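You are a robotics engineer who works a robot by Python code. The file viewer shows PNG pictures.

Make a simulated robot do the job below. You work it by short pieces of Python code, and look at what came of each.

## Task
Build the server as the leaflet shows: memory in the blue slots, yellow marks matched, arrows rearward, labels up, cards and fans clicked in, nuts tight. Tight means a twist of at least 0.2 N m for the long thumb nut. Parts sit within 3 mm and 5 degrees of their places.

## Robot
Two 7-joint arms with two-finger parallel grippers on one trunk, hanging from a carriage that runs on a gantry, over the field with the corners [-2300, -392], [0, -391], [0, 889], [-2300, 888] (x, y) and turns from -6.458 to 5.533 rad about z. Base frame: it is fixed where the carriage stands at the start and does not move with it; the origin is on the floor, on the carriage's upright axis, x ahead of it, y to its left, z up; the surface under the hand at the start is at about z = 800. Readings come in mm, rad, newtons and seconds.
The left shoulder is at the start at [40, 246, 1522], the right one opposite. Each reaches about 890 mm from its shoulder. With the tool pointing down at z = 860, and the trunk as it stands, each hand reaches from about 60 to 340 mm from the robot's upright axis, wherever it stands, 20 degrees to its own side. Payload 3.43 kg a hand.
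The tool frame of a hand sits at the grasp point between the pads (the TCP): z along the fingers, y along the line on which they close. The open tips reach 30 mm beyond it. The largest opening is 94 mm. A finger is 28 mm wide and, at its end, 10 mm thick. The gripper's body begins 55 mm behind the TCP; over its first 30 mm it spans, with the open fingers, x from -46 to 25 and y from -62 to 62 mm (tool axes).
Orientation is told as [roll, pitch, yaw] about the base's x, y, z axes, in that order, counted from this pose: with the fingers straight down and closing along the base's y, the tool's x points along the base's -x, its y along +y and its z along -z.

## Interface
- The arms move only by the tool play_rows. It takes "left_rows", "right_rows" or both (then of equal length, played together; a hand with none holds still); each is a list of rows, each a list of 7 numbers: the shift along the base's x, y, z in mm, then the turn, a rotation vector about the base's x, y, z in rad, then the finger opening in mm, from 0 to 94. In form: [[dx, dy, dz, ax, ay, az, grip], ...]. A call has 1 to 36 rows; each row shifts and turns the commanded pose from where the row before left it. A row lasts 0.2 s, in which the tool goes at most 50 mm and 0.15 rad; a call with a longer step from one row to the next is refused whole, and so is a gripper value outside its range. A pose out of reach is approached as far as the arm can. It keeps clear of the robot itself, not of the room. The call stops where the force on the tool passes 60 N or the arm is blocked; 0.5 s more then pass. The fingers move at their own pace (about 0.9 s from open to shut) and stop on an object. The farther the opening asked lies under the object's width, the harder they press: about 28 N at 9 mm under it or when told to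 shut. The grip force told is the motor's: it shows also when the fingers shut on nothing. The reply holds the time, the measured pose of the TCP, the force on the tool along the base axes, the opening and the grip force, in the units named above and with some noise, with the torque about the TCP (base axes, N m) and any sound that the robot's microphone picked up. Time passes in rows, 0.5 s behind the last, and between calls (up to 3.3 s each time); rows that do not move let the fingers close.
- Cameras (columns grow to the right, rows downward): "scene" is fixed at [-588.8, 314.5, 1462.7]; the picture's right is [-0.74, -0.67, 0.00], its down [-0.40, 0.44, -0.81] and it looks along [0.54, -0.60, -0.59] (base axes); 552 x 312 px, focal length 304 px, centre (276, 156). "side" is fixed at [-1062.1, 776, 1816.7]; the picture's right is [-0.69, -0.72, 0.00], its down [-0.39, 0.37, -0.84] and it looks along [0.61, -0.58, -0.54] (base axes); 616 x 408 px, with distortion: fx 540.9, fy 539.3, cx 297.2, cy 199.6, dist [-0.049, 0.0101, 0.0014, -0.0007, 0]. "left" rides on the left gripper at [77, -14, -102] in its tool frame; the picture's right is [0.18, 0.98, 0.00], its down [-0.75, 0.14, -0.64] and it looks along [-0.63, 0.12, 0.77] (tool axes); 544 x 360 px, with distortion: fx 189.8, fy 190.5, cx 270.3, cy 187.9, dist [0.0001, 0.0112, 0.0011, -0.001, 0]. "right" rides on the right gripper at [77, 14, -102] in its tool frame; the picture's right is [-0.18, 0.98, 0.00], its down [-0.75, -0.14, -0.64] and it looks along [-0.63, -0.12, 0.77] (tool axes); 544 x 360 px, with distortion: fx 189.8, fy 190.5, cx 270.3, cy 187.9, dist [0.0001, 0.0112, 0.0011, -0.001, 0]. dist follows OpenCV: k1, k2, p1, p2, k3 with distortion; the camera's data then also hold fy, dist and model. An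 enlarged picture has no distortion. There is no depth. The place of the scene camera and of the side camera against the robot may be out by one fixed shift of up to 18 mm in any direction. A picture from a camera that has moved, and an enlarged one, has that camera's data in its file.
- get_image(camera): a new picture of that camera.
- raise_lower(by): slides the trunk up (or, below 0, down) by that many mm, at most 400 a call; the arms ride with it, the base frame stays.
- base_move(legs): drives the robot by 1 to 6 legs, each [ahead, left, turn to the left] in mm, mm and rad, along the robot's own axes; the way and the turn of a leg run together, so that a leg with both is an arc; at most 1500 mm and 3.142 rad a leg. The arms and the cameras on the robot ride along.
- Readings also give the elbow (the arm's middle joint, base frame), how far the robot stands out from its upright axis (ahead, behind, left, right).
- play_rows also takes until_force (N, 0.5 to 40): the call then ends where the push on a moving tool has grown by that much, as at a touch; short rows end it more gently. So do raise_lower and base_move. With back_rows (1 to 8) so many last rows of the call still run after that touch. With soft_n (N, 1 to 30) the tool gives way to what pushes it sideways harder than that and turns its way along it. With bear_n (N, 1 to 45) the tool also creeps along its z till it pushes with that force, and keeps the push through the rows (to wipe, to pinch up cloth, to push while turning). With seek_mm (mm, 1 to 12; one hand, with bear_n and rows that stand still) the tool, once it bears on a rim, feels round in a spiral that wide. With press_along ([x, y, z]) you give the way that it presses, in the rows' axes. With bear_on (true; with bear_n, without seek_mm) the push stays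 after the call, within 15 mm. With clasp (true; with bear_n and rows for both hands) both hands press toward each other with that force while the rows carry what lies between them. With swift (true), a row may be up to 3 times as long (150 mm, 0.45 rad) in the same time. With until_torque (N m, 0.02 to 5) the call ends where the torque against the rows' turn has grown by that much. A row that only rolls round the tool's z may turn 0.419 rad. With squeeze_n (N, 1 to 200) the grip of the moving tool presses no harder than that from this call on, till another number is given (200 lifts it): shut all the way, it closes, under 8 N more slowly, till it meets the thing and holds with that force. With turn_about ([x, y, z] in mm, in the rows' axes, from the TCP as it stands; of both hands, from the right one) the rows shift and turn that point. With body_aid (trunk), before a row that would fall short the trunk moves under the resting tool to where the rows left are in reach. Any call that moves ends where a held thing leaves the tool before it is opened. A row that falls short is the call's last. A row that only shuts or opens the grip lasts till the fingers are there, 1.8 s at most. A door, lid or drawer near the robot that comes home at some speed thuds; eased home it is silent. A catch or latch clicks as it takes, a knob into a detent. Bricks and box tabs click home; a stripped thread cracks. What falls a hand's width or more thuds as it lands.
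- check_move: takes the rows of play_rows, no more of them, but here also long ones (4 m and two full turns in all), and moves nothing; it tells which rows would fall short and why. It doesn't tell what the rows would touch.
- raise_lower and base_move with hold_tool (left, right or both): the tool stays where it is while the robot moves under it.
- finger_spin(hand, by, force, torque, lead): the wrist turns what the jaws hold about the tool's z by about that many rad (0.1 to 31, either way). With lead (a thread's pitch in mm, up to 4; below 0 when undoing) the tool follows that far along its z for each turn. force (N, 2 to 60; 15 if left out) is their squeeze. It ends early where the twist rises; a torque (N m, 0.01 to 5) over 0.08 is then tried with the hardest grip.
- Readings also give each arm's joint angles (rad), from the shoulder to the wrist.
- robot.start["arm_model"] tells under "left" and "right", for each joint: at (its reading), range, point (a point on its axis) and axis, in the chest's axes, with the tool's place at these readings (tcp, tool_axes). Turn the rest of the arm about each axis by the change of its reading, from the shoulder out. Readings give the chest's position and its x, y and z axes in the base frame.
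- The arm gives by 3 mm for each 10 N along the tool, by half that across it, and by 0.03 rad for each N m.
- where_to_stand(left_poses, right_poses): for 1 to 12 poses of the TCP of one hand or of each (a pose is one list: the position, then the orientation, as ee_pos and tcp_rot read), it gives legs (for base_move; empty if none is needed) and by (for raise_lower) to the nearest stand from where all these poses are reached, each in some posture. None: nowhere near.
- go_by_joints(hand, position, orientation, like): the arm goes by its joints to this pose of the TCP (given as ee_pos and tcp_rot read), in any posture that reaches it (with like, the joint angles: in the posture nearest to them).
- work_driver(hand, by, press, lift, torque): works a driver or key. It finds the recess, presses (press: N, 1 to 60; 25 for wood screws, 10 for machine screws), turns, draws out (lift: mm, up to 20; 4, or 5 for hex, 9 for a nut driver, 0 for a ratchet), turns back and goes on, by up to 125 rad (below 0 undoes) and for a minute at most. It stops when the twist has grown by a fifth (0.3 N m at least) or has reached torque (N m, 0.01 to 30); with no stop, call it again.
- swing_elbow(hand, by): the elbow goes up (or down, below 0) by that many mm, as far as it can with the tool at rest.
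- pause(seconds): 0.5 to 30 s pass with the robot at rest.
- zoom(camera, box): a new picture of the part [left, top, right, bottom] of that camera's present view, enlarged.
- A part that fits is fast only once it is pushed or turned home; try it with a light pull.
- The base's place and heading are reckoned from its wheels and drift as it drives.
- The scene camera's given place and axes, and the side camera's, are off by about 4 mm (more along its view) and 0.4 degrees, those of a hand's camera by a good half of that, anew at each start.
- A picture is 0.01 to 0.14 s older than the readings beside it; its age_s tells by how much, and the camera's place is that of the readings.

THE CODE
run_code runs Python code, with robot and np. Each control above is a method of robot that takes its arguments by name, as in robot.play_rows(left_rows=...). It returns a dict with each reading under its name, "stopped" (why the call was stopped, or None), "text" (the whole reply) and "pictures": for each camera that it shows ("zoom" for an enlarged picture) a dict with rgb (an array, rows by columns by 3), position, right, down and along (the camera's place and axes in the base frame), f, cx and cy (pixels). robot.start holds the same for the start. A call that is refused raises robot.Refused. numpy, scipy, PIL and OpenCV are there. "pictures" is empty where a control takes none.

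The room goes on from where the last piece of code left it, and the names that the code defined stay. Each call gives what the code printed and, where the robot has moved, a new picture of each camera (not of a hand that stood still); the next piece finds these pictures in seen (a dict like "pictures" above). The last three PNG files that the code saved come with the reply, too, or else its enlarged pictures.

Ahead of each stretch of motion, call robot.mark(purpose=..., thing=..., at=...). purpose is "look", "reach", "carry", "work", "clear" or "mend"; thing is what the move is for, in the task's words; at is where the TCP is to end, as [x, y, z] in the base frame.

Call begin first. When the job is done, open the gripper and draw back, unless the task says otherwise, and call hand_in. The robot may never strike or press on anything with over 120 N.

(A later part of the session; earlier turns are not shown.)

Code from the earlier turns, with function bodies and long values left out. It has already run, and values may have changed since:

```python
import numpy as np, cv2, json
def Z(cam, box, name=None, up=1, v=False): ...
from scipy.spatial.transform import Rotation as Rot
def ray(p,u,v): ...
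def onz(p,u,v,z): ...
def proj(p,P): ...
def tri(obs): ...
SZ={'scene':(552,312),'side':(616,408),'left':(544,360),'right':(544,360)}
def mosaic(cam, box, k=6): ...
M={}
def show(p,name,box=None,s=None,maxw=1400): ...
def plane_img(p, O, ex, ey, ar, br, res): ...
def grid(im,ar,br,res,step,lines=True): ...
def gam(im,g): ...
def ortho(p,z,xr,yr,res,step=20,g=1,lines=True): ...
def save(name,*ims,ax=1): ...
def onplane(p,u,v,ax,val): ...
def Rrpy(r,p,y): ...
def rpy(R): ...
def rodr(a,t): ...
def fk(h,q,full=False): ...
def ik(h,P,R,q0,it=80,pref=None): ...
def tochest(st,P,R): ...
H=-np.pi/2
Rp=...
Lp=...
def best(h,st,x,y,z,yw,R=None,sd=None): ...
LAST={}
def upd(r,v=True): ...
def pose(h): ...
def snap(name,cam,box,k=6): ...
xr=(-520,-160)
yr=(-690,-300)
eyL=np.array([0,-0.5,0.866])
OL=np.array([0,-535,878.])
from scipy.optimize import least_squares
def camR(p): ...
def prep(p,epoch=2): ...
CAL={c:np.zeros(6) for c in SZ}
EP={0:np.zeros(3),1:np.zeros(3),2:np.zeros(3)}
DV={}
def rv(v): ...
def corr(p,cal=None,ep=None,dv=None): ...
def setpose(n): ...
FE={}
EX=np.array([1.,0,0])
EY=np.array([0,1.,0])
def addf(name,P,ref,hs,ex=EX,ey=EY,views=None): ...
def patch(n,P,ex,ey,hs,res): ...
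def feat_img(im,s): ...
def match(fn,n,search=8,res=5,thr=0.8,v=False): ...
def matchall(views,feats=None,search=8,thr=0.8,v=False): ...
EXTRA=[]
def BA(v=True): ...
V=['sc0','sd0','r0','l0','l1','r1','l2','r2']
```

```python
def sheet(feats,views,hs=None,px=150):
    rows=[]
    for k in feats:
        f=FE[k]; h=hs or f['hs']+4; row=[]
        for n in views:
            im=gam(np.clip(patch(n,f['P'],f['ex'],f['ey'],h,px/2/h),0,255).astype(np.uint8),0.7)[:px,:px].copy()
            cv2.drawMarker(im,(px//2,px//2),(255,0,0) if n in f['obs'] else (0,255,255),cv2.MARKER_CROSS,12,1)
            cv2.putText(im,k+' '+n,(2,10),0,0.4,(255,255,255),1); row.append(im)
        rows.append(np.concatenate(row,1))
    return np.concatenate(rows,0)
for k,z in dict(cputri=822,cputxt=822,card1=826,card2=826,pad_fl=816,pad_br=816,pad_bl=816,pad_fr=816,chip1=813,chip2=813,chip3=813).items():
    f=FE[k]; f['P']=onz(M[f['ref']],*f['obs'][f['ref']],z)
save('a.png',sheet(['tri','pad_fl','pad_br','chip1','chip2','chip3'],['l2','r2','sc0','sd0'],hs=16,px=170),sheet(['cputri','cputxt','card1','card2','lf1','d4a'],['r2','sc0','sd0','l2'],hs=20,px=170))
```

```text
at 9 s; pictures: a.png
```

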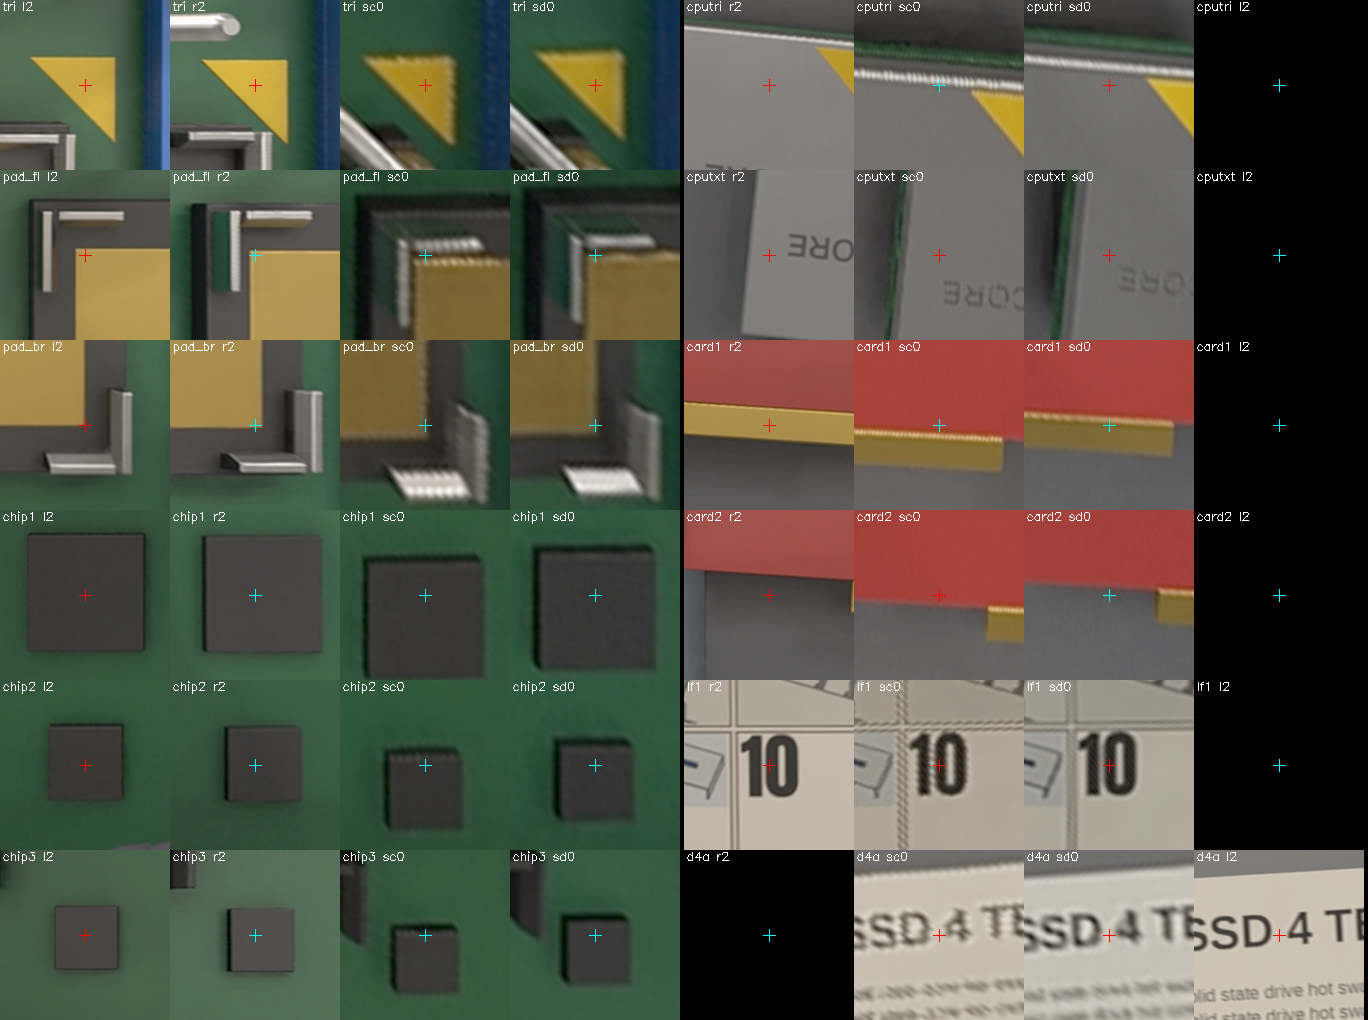

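```python
def chan(im,mode):
    im=im.astype(np.float32); s=im.sum(2)+20
    if mode=='yel': return np.clip((np.minimum(im[...,0],im[...,1]*1.3)-im[...,2]-8)/s,0,1)
    if mode=='grn': return (im[...,1]-im[...,0])/s
    if mode=='red': return (im[...,0]-im[...,1])/s
    if mode=='blu': return (im[...,2]-im[...,0])/s
    return np.log(im.mean(2)+12)
def match(fn,n,search=8,res=6,thr=0.8,v=False):
    f=FE[fn]; ref=f['ref']; nrm=np.cross(f['ex'],f['ey']); mode=f.get('mode','lum')
    o,d=ray(M[ref],*f['obs'][ref]); Pr=o+d*((f['P']-o)@nrm)/(d@nrm)
    p=M[n]; uv=proj(p,Pr)[0]; h,w=p['rgb'].shape[:2]
    if (Pr-p['position'])@p['along']<20 or not(10<uv[0]<w-10 and 10<uv[1]<h-10): return None
    T=chan(cv2.GaussianBlur(patch(ref,Pr,f['ex'],f['ey'],f['hs'],res),(0,0),1.5),mode); I=chan(cv2.GaussianBlur(patch(n,Pr,f['ex'],f['ey'],f['hs']+search,res),(0,0),1.2),mode)
    c=cv2.matchTemplate(I,T,cv2.TM_CCOEFF_NORMED); j,i=np.unravel_index(np.argmax(c),c.shape)
    if c[j,i]<thr or i in(0,c.shape[1]-1) or j in(0,c.shape[0]-1):
        if v: print(fn,n,'fail %.2f'%c[j,i])
        return None
    dx=0.5*(c[j,i-1]-c[j,i+1])/(c[j,i-1]-2*c[j,i]+c[j,i+1]); dy=0.5*(c[j-1,i]-c[j+1,i])/(c[j-1,i]-2*c[j,i]+c[j+1,i])
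    a=(i+dx-(c.shape[1]-1)/2)/res; b=-(j+dy-(c.shape[0]-1)/2)/res
    if v: print(fn,n,'%.2f'%c[j,i],round(a,2),round(b,2))
    return proj(p,Pr+a*f['ex']+b*f['ey'])[0]
def reseed(k,ref,P,hs,mode='lum',**kw):
    addf(k,P,ref,hs,**kw); FE[k]['mode']=mode
P=FE['cputri']['P'];reseed('cputri','r2',P+[19,1,0],11,'yel')
P=FE['cputxt']['P'];reseed('cputxt','r2',P+[20,1,0],17)
P=FE['card1']['P'];reseed('card1','r2',P+[21,-1,0],7,'yel')
P=FE['card2']['P'];reseed('card2','r2',P+[20,0,0],7,'yel')
for k in('pad_fl','pad_br','pad_bl','pad_fr'): FE.pop(k)
reseed('pad','l2',onz(M['l2'],*proj(M['l2'],[104,-401,816])[0],816),29,'yel')
FE['tri']['mode']='yel';FE['tri']['hs']=12
for k in('chip1','chip2','chip3'): FE[k]['mode']='grn'; FE[k]['P'][2]=813
matchall(V,search=9,thr=0.75); BA(False)
matchall(V,search=3,thr=0.75); BA()
for k,f in FE.items(): print(k,f['P'],f.get('sig'),list(f['obs']))
save('a.png',sheet(['tri','pad','chip1','chip2','chip3'],['l2','r2','sc0','sd0'],px=170),sheet(['cputri','cputxt','card1','card2','lf1','d4a'],['r2','sc0','sd0','l2'],px=170))
```

```text
cost 18.2 n 128
scene [-0.84 -0.16  3.66  0.21  0.27 -0.38] +- [2.23 2.27 2.99 1.63 1.94 1.42]
side [ 0.19  1.74  6.38 -1.15  1.7  -0.35] +- [3.48 3.14 5.73 1.5  1.93 1.4 ]
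left [-0.03  1.88 -2.31  0.81 -2.04 -1.47] +- [1.15 1.35 1.45 1.89 1.37 1.54]
right [-1.32 -0.86  2.73  1.61  0.49 -0.35] +- [1.41 1.45 1.36 1.7  1.63 1.57]
{0: array([ 1.36, -0.06, -0.11]), 1: array([-0.33, -0.46, -0.17])}
  l0 7 rms 0.04 worst d2b 0.06 [-0.33 -0.45  0.25 -1.56  0.6  -0.53]
  l1 9 rms 0.04 worst d3a 0.06 [ 0.16 -0.31 -0.1  -0.61 -0.79  0.54]
  l2 9 rms 0.03 worst tri 0.06 [ 0.35  0.08 -0.06  0.32 -0.57 -0.03]
  r0 8 rms 0.10 worst d3a 0.16 [ 0.37  0.45 -0.26  1.24 -0.83 -0.34]
  r1 14 rms 0.03 worst pad 0.06 [-0.17  0.3   0.09  0.53  0.6   0.27]
  r2 14 rms 0.03 worst chip2 0.07 [-0.39 -0.06  0.08  0.21  0.76  0.13]
  sc0 17 rms 0.10 worst chip2 0.17 
  sd0 19 rms 0.08 worst chip2 0.12 
tri [ 138.88 -358.91  810.14] [1.5  1.42 2.14] ['l2', 'sc0', 'sd0', 'l1', 'r1', 'r2']
chip1 [ -76.55 -422.1   811.26] [1.2  1.49 2.1 ] ['l2', 'l1', 'sc0', 'sd0', 'r1', 'r2']
chip2 [ -76.57 -472.24  811.22] [1.24 1.62 2.1 ] ['l2', 'l1', 'sc0', 'sd0', 'r1', 'r2']
chip3 [ -46.46 -345.9   811.36] [1.17 1.33 2.1 ] ['l2', 'l1', 'sc0', 'sd0', 'r1', 'r2']
d1a [ 337.82 -211.54  815.33] [2.02 1.42 2.15] ['r0', 'l0']
d1b [ 336.82 -173.86  815.56] [2.01 1.41 2.16] ['r0', 'l0']
d2a [ 461.73 -124.36  815.75] [2.43 1.58 2.16] ['r0', 'sc0', 'sd0', 'l0']
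d2b [ 448.82 -162.06  815.7 ] [2.39 1.55 2.15] ['r0', 'sd0', 'l0', 'sc0']
d3a [ 381.48 -402.09  815.28] [2.25 1.7  2.16] ['r0', 'sc0', 'sd0', 'l1', 'l2']
d3b [ 379.47 -362.42  815.33] [2.22 1.62 2.14] ['r0', 'sd0', 'l0', 'l1', 'l2']
d4a [ 473.7  -301.09  815.34] [2.51 1.63 2.16] ['r0', 'sc0', 'sd0', 'l0', 'l1', 'l2']
d4b [ 463.75 -340.77  815.41] [2.5  1.67 2.16] ['r0', 'sd0', 'l0', 'l1', 'l2']
cputri [-323.54 -472.81  820.84] [1.49 1.68 2.08] ['r2', 'sd0', 'r1', 'sc0']
cputxt [-342.66 -499.5   811.72] [  9.02  64.01 194.43] ['r2', 'r1']
card1 [-386.89 -394.14  819.93] [1.6  1.52 2.08] ['r2', 'sc0', 'sd0', 'r1']
card2 [-441.55 -390.21  819.56] [1.75 1.55 2.08] ['r2', 'sc0', 'sd0', 'r1']
lf1 [ 124.62 -572.55  960.1 ] [1.67 1.96 1.81] ['r2', 'sc0', 'sd0', 'r1']
lf2 [ 187.61 -553.99  928.2 ] [1.8  1.93 1.89] ['r2', 'sc0', 'sd0', 'r1']
lf3 [  86.24 -549.44  919.42] [1.55 1.87 1.89] ['r2', 'sc0', 'sd0', 'r1']
lf4 [ -20.23 -554.66  927.42] [1.38 1.86 1.86] ['r2', 'sc0', 'sd0', 'r1']
lf5 [  42.43 -572.79  959.88] [1.5  1.93 1.8 ] ['r2', 'sc0', 'sd0', 'r1']
pad [ 105.65 -400.67  813.78] [1.44 1.49 2.12] ['l2', 'sc0', 'sd0', 'l1', 'r1', 'r2']
at 9 s; pictures: a.png
```

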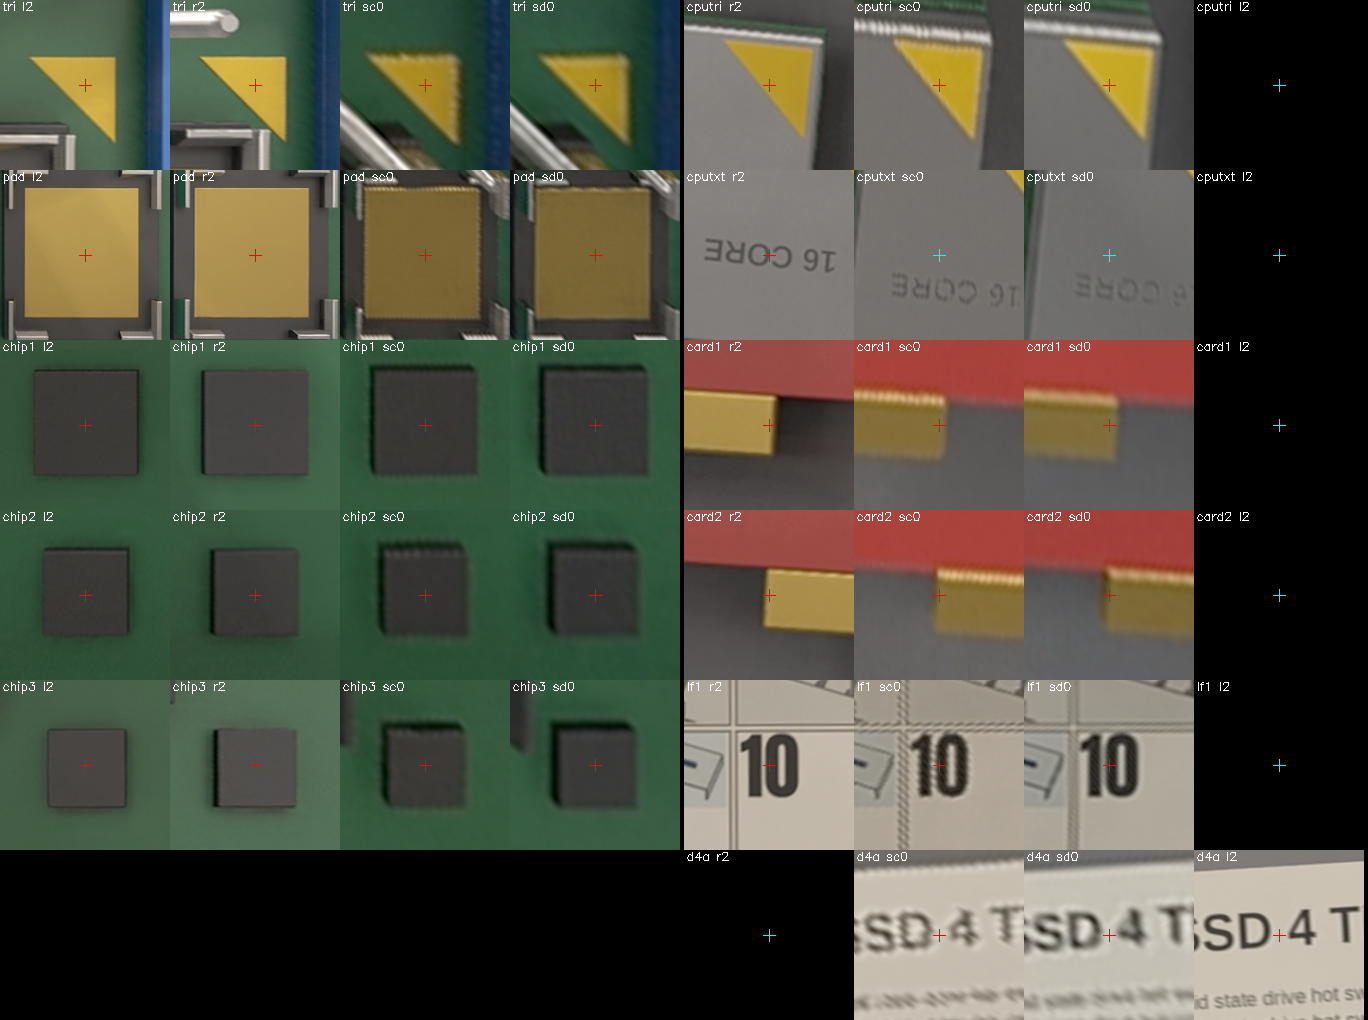

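```python
FE.pop('cputxt')
# nominal mount, from the camera data
MT={}
for h,sg in(('left',-1),('right',1)):
    ns=[n for n in M if M[n]['cam']==h and n in('l0','l1','l2','r0','r1','r2')]
    Rs=[M[n]['pose'][h][1].T@M[n]['raw'][1] for n in ns]; ts=[M[n]['pose'][h][1].T@(M[n]['raw'][0]-M[n]['pose'][h][0]) for n in ns]
    print(h,np.mean(ts,0),Rot.from_matrix(Rs).mean().as_matrix().T*1000)
a=np.array([-77,-14,102-8.]); 
def mount(sg):
    al=np.array([-0.632,-0.1175*sg,0.766]);al/=np.linalg.norm(al); ri=np.array([-0.1175*sg,0.632,0]);ri/=np.linalg.norm(ri); dn=np.cross(al,ri)
    return np.array([77,14.*sg,-102]),np.stack([ri,dn,al],1)
MT={'left':mount(-1),'right':mount(1)}
def toolraw(p):
    t,R=p['raw']; mt,mR=MT[p['cam']]; Rt=R@mR.T; return t-Rt@mt,Rt
def toolcam(p):
    "view expressed in its own tool frame"
    mt,mR=MT[p['cam']]; c=CAL[p['cam']]; q={k:p[k] for k in('rgb','f','cx','cy')}
    q['position']=mt+mR@c[:3]; q['right'],q['down'],q['along']=(mR@rv(c[3:]/1000)).T; return q
def toolw(p):
    "tool pose in the calibrated world for a hand view"
    q=toolcam(p); Rt=camR(p)@camR(q).T; return p['position']-Rt@q['position'],Rt
snap('rf2','right',[130,120,450,250]); snap('lf2','left',[110,120,420,250]); snap('sc2','scene',[255,0,440,130])
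for n in('rf2','lf2','sc2'): prep(M[n]); setpose(n)
ims=[]
for n in('rf2','lf2'):
    q=toolcam(M[n]); row=[]
    for y in(-47,47):
        row.append(grid(gam(plane_img(q,[0,y,0],[1,0,0],[0,0,1],(-25,25),(-40,40),7),0.45),(-25,25),(-40,40),7,10))
    ims.append(np.concatenate(row,1))
save('a.png',*ims)
save('b.png',*[grid(gam(plane_img(toolcam(M[n]),[14,0,0],[0,1,0],[0,0,1],(-70,70),(-30,40),7),0.45),(-70,70),(-30,40),7,10) for n in('rf2','lf2')],ax=0)
show(gam(M['sc2']['rgb'],0.6),'c.png',s=1.3)
```

```text
left [  77.94  -14.04 -102.64] [[ 183.74  982.97    0.21]
 [-752.82  140.86 -642.97]
 [-632.05  117.99  765.89]]
right [  76.75   13.4  -101.88] [[-183.13  983.09    0.12]
 [-752.55 -140.1  -643.46]
 [-632.56 -117.93  765.48]]
c.png scale 1.3 (1017, 1444, 3)
at 9 s; pictures: a.png, b.png, c.png
```

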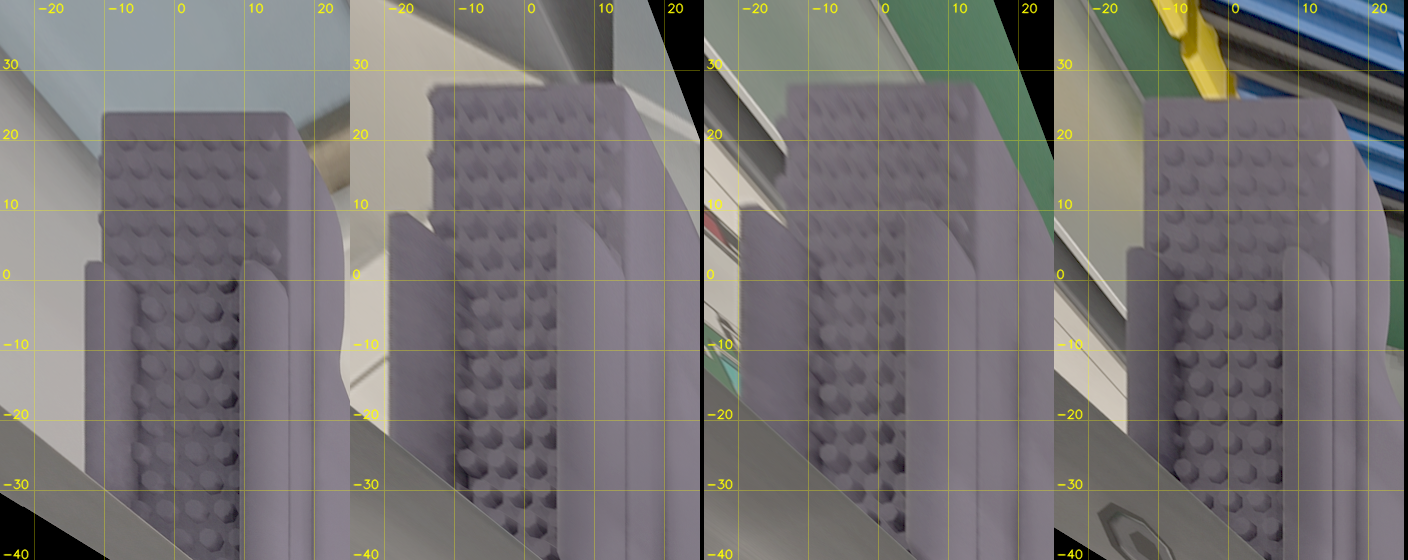

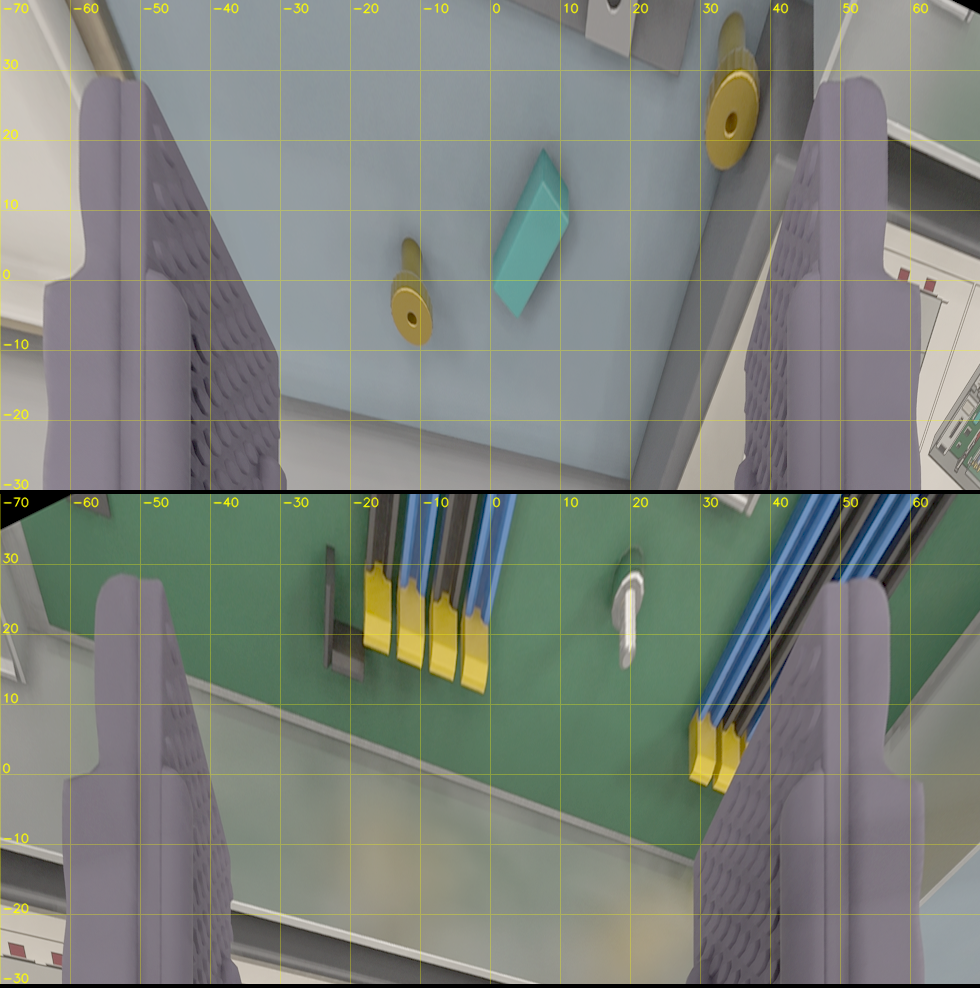

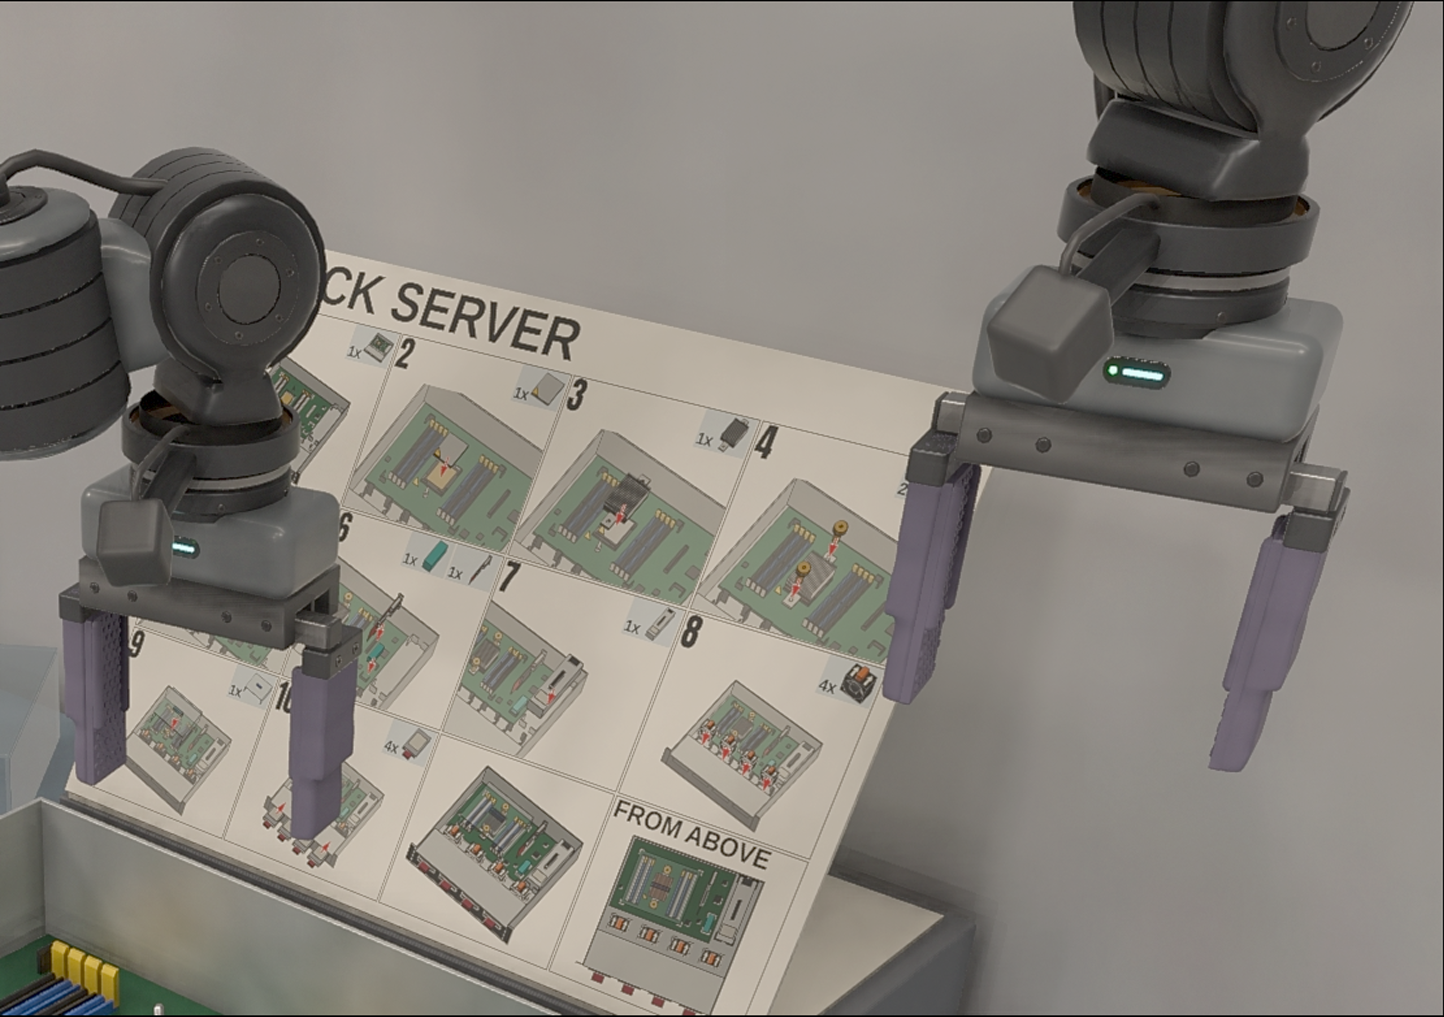

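```python
FC=[]
for n,y,cs in(('rf2',-47,[(-10.1,23.9),(16.3,23.9)]),('rf2',47,[(-13.2,27.9),(14.2,27.9)]),('lf2',-47,[(-13.2,27.9),(13.9,27.9)]),('lf2',47,[(-12.2,26.0),(14.5,26.0)])):
    q=toolcam(M[n])
    for sx,(x,z) in zip((-1,1),cs): FC.append((n,sx,np.sign(y),proj(q,[x,y,z])[0]))
FE['fing']=dict(P=np.array([13.7,0.7,29.3]),obs={},free=True,views=lambda n:False,ref=None)
def fing_res(cal,P):
    a,d,z=P['fing']; out=[(a-13.8)/0.4,(d-0.7)/0.7,(z-29.3)/0.7]
    for n,sx,sy,uv in FC:
        p=M[n];mt,mR=MT[p['cam']];c=cal[p['cam']]
        Q=(np.array([sx*a,sy*(47+d),z])-mt-mR@c[:3])@(mR@rv(c[3:]/1000))
        out+=list((Q[:2]/Q[2]*p['f']+[p['cx'],p['cy']]-uv)/1.3)
    return np.array(out)
EXTRA[:]=[fing_res]
def BA(v=True):
    fs=[k for k in FE if len(FE[k]['obs'])>=2 or FE[k].get('free')]
    vs=sorted({n for k in fs for n in FE[k]['obs']}); hv=[n for n in vs if M[n]['cam'] in('left','right')]
    cams=list(CAL); eps=[e for e in EP if e!=2]
    x0=np.concatenate([CAL[c] for c in cams]+[EP[e] for e in eps]+[DV.get(n,np.zeros(6)) for n in hv]+[FE[k]['P'] for k in fs])
    o1=24;o2=o1+3*len(eps);o3=o2+6*len(hv)
    ob={n:([i for i,k in enumerate(fs) if n in FE[k]['obs']],np.array([FE[k]['obs'][n] for k in fs if n in FE[k]['obs']])) for n in vs}
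    def res(x,det=False):
        cal={c:x[6*i:6*i+6] for i,c in enumerate(cams)}; ep={e:x[o1+3*i:o1+3*i+3] for i,e in enumerate(eps)}; ep[2]=np.zeros(3)
        P=x[o3:].reshape(-1,3); out=[];D={}
        for n in vs:
            p=M[n]; dv=x[o2+6*hv.index(n):][:6] if n in hv else None
            t,R=corr(p,cal[p['cam']],ep[p['epoch']],dv); idx,uv=ob[n]
            Q=(P[idx]-t)@R; e=(Q[:,:2]/Q[:,2:]*p['f']+[p['cx'],p['cy']]-uv)
            D[n]=e*Q[:,2:]/p['f']
            e=e/np.sqrt(0.25**2+(0.06*p['f']/Q[:,2:])**2); m=np.linalg.norm(e,axis=1,keepdims=True)+1e-9
            out.append((e*np.sqrt(2*4*(np.sqrt(1+m*m/4)-1))/m).ravel())
        for c in cams: out.append(cal[c]/(np.array([2,2,2,3,3,3.]) if c in('left','right') else np.array([10,10,10,7,7,7.])))
        for e in eps: out.append(ep[e]/np.array([2,2,3.]))
        out.append((x[o2:o3].reshape(-1,6)/np.array([.35,.35,.35,1,1,1.])).ravel())
        for fn in EXTRA: out.append(np.atleast_1d(fn(cal,dict(zip(fs,P)))))
        return D if det else np.concatenate(out)
    s=least_squares(res,x0,method='lm'); x=s.x
    sig=np.sqrt(np.diag(np.linalg.pinv(s.jac.T@s.jac)))
    for i,c in enumerate(cams): CAL[c]=x[6*i:6*i+6]
    for i,e in enumerate(eps): EP[e]=x[o1+3*i:o1+3*i+3]
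    for i,n in enumerate(hv): DV[n]=x[o2+6*i:][:6]
    for i,k in enumerate(fs): FE[k]['P']=x[o3+3*i:][:3]; FE[k]['sig']=sig[o3+3*i:][:3]
    for n in M: setpose(n)
    if v:
        print('cost',round(s.cost,1),'n',len(s.fun)-len(x))
        for i,c in enumerate(cams): print(c,CAL[c],'+-',sig[6*i:6*i+6])
        print({e:EP[e] for e in eps})
        D=res(x,True)
        for n in vs:
            e=np.linalg.norm(D[n],axis=1); print(' ',n,len(e),'rms %.2f'%np.sqrt((e**2).mean()),'worst',fs[ob[n][0][np.argmax(e)]],'%.2f'%e.max(),DV.get(n,''))
BA()
for k in('fing','tri','pad','cputri','d1a','card1'): print(k,FE[k]['P'],FE[k]['sig'])
print(fing_res(CAL,{'fing':FE['fing']['P']}))
def O(n,z,c,hx,hy=None,res=None,g=0.7,step=10):
    hy=hy or hx; res=res or 340/hx
    im=ortho(M[n],z,(c[0]-hx,c[0]+hx),(c[1]-hy,c[1]+hy),res,step,g); cv2.putText(im,'%s z=%g'%(n,z),(40,30),0,0.5,(0,255,255),1); return im
zc=FE['cputri']['P'][2]
save('a.png',O('r2',zc,(-340,-490),45),O('sc0',zc,(-340,-490),45))
zp=FE['pad']['P'][2]
save('b.png',O('l2',zp,(105,-400),45),O('r2',zp,(105,-400),45))
```

```text
cost 26.5 n 143
scene [ 1.22 -1.07  7.88  0.24 -1.56 -0.92] +- [1.33 1.44 1.1  1.16 1.2  0.94]
side [ 4.17  1.07 14.69 -0.98 -0.24 -0.79] +- [2.12 2.15 1.85 1.09 1.17 0.95]
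left [-0.72  1.5  -2.92  1.26 -0.35 -2.78] +- [0.17 0.47 1.15 1.5  0.93 0.89]
right [-0.56 -1.21  3.69  2.29  2.56 -1.43] +- [0.18 0.45 1.1  1.29 1.02 0.86]
{0: array([-0.57,  0.69, -1.07]), 1: array([-0.28, -0.46, -0.27])}
  l0 7 rms 0.03 worst d2b 0.05 [-0.36 -0.49  0.3  -1.64  0.66 -0.62]
  l1 9 rms 0.03 worst d4b 0.04 [ 0.21 -0.38 -0.24 -0.59 -1.04  0.68]
  l2 9 rms 0.02 worst tri 0.04 [ 0.46  0.03 -0.16  0.35 -0.7  -0.04]
  r0 8 rms 0.05 worst d3a 0.07 [ 0.34  0.51 -0.27  1.35 -0.71 -0.28]
  r1 13 rms 0.03 worst pad 0.05 [-0.22  0.36  0.2   0.48  0.63  0.3 ]
  r2 13 rms 0.02 worst chip2 0.05 [-0.45 -0.01  0.18  0.25  0.73  0.1 ]
  sc0 17 rms 0.09 worst tri 0.18 
  sd0 19 rms 0.07 worst pad 0.13 
fing [13.7   1.02 29.18] [0.12 0.37 0.66]
tri [ 137.43 -357.85  812.18] [0.58 0.74 1.36]
pad [ 104.49 -399.46  815.73] [0.54 0.75 1.35]
cputri [-322.17 -472.08  822.42] [0.39 0.82 1.35]
d1a [ 335.05 -210.96  817.55] [0.88 0.78 1.36]
card1 [-385.31 -393.99  821.49] [0.42 0.78 1.35]
[-0.26  0.45 -0.17  0.25  0.37  0.45 -0.1  -0.44 -0.27 -0.14  0.02 -0.52  0.2  -0.2   0.3   0.13 -0.24  0.46 -0.3 ]
at 9 s; pictures: a.png, b.png
```

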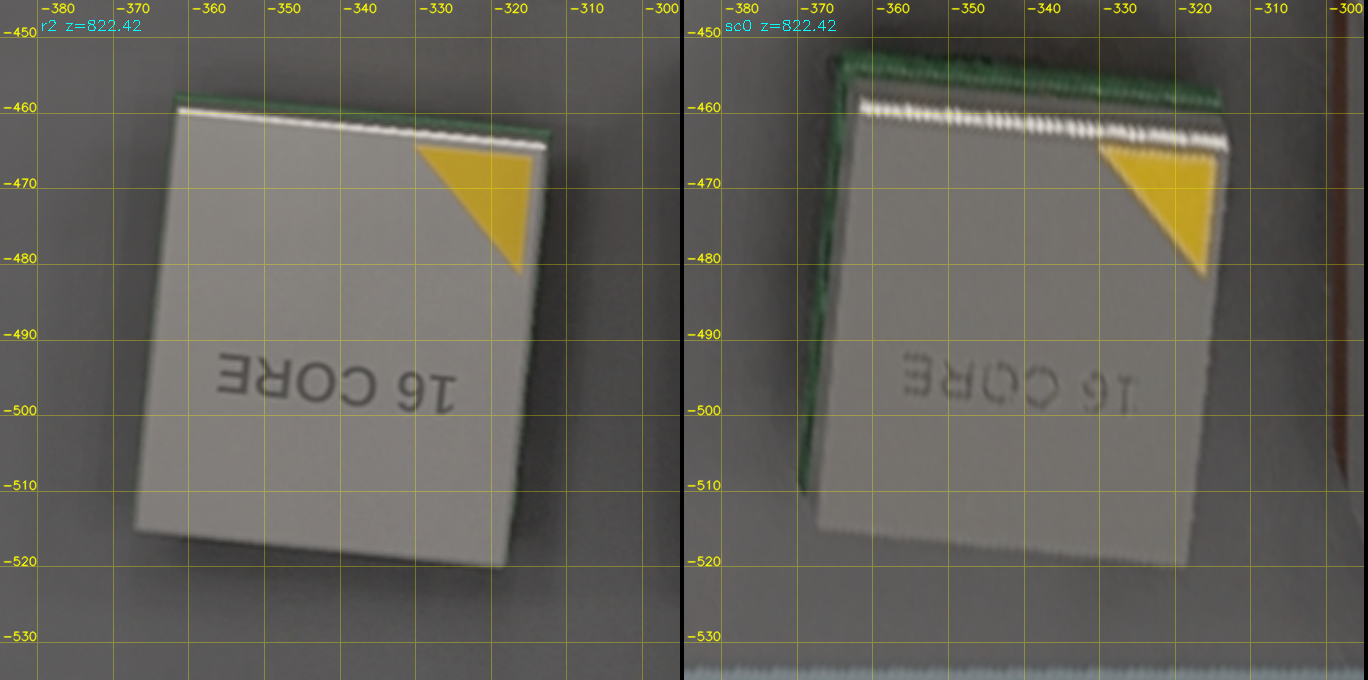

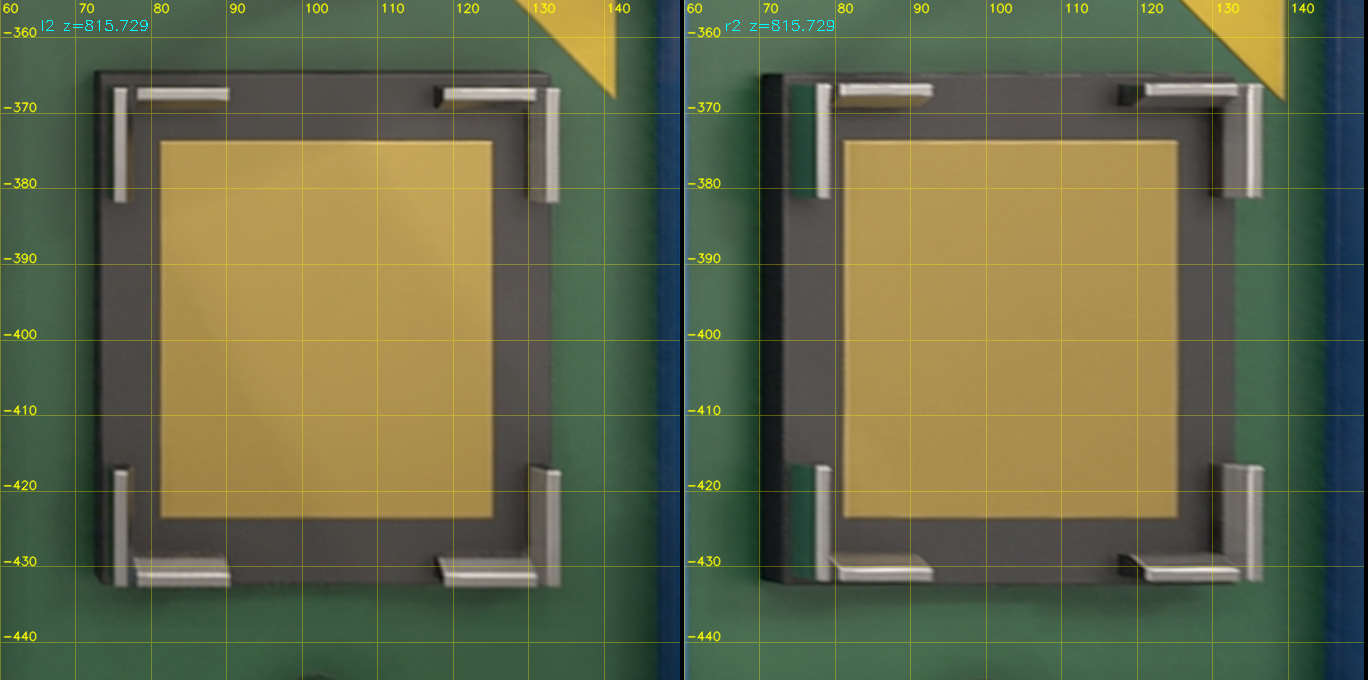

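```python
from scipy.spatial.transform import Slerp
def cur(h):
    "tool pose from the hand camera's data (less noisy than ee_pos), in the calibrated frame"
    p=robot.get_image(camera=h)['pictures'][h]; mt,mR=MT[h]; R=camR(p)@mR.T
    return np.array(p['position'])-R@mt,R
def Rd(yaw,tilt=0,az=None):
    "fingers down, then leaned by tilt so that they point toward azimuth az"
    R=Rrpy(0,0,yaw)
    if tilt:
        az=yaw if az is None else az
        R=rv(np.array([np.sin(az),-np.cos(az),0])*tilt)@R
    return R
GR={'left':94,'right':94}
def dense(P0,R0_,wps,rad=40):
    "waypoints: (P,R or None[,grip]) -> dense poses with rounded corners"
    Ps=[np.array(P0,float)];Rs=[R0_]
    for w in wps: Ps.append(np.array(w[0],float));Rs.append(Rs[-1] if w[1] is None else w[1])
    L=[max(np.linalg.norm(Ps[i+1]-Ps[i]),np.linalg.norm(Rot.from_matrix(Rs[i+1]@Rs[i].T).as_rotvec())*45/0.135,1e-3) for i in range(len(Ps)-1)]
    s=np.r_[0,np.cumsum(L)]; t=np.linspace(0,s[-1],max(int(s[-1]*2),20)); Ps=np.array(Ps)
    P=np.stack([np.interp(t,s,Ps[:,k]) for k in range(3)],1)
    for i in range(1,len(Ps)-1):
        r=min(rad[i-1] if np.ndim(rad) else rad,L[i-1]/2,L[i]/2); m=np.abs(t-s[i])<r
        if r>0.5 and m.any():
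            A=Ps[i]+(Ps[i-1]-Ps[i])*r/L[i-1];B=Ps[i]+(Ps[i+1]-Ps[i])*r/L[i];u=((t[m]-s[i]+r)/(2*r))[:,None]
            P[m]=(1-u)**2*A+2*u*(1-u)*Ps[i]+u*u*B
    return t,s,P,Slerp(s,Rot.from_matrix(np.array(Rs)))
def mkrows(h,wps,v=45,v0=14,v1=8,acc=11,n=None,start=None,rad=40,g0=None):
    P0,R0_=start or cur(h); t,s,P,sl=dense(P0,R0_,wps,rad); Ltot=s[-1]
    k=1
    while True:
        st=np.array([min(v,v0+acc*i,v1+acc*(k-1-i)) for i in range(k)],float)
        if st.sum()>=Ltot and (n is None or k>=n): break
        k+=1
    ts=np.minimum(np.r_[0,np.cumsum(st)]*Ltot/st.sum(),Ltot)
    Q=np.stack([np.interp(ts,t,P[:,j]) for j in range(3)],1); Rs=sl(ts)
    gs=[GR[h] if g0 is None else g0]
    for w in wps: gs.append(w[2] if len(w)>2 else gs[-1])
    rows=[]
    for i in range(k):
        seg=min(np.searchsorted(s,ts[i]+1e-6,side='right'),len(gs)-1)
        if i==k-1: seg=len(gs)-1
        rows.append([float(x) for x in np.r_[Q[i+1]-Q[i],(Rs[i+1]*Rs[i].inv()).as_rotvec(),gs[seg]]])
    return rows
def play(v=True,**kw):
    r=robot.play_rows(**kw); hs=[h for h in('left','right') if kw.get(h+'_rows')]
    for h in hs: GR[h]=kw[h+'_rows'][-1][6]
    return upd(r,(hs[0] if len(hs)==1 else True) if v else False)
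def check(**kw):
    r=robot.check_move(**kw); print('check:',r['text']); return r
def both(wl,wr,**kw):
    a=mkrows('left',wl,**kw);b=mkrows('right',wr,**kw);n=max(len(a),len(b))
    return dict(left_rows=mkrows('left',wl,n=n,**kw),right_rows=mkrows('right',wr,n=n,**kw))
def chestpose():
    A=np.array(LAST['chest axes']); return (*LAST['chest position'],np.arctan2(A[0,1],A[0,0]))
ST=chestpose();print(ST)
RL=Rd(np.radians(-160),np.radians(38),np.radians(-150)); PL=np.array([340,-270,1075.])
r=best('left',ST,*PL,0,R=RL);print(r[0],r[2].min(),r[3][3])
print('cam',PL+RL@MT['left'][0])
CPU=np.array([-339.75,-489.6,822.4]);aC=-0.099
kw=both([((200,-330,1050),Rd(np.radians(-120),0.3,np.radians(-150))),(PL,RL)],[((CPU[0],CPU[1],915),Rd(H+aC),62)])
print(len(kw['left_rows']));check(**kw)
check(right_rows=mkrows('right',[((CPU[0],CPU[1],846),Rd(H+aC)),((CPU[0],CPU[1],950),None),((103,-399,950),Rd(H)),((103,-399,846),None)]))
for h in('left','right'): print(cur(h)[0],rpy(cur(h)[1]))
```

```text
(-2.3, -96.3, 1521.1, np.float64(-1.3635164101118902))
[-0.78  0.92  0.28  2.15 -1.03 -0.08  0.17] 0.36389606345547554 [ -77.48  521.85 -161.22]
cam [ 447.58 -207.41 1107.19]
15
check: left hand would fall short: row 9, 12, 13, 14, 15 (row 9: the arm would meet the robot's body; short by 8.0 mm and 0.035 rad; another posture of the arm reaches the last pose; with body_aid the robot looks for a place from which the rows are in reach)
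right hand would fall short: row 7, 8, 9, 10, 11, 12, 13, 14, 15 (row 7: joint 1 at its end (1 is at the shoulder); short by 10.0 mm and 0.017 rad; another posture of the arm reaches the last pose; with body_aid the robot looks for a place from which the rows are in reach)
check: right hand would fall short: row 4, 5, 6, 7, 8, 14, 15, 16, 17, 18, 19, 20, 21, 22, 23, 24, 25 (row 4: joint 1 at its end (1 is at the shoulder); short by 11.0 mm and 0.017 rad; the last pose is in reach with the trunk moved by -450.0 mm; with body_aid the robot looks for a place from which the rows are in reach)
[  20.13 -389.83 1032.97] [-0.   -0.   -1.36]
[-318.32 -429.48 1158.26] [ 0.    0.   -1.36]
at 9 s; pictures: scene, side
```

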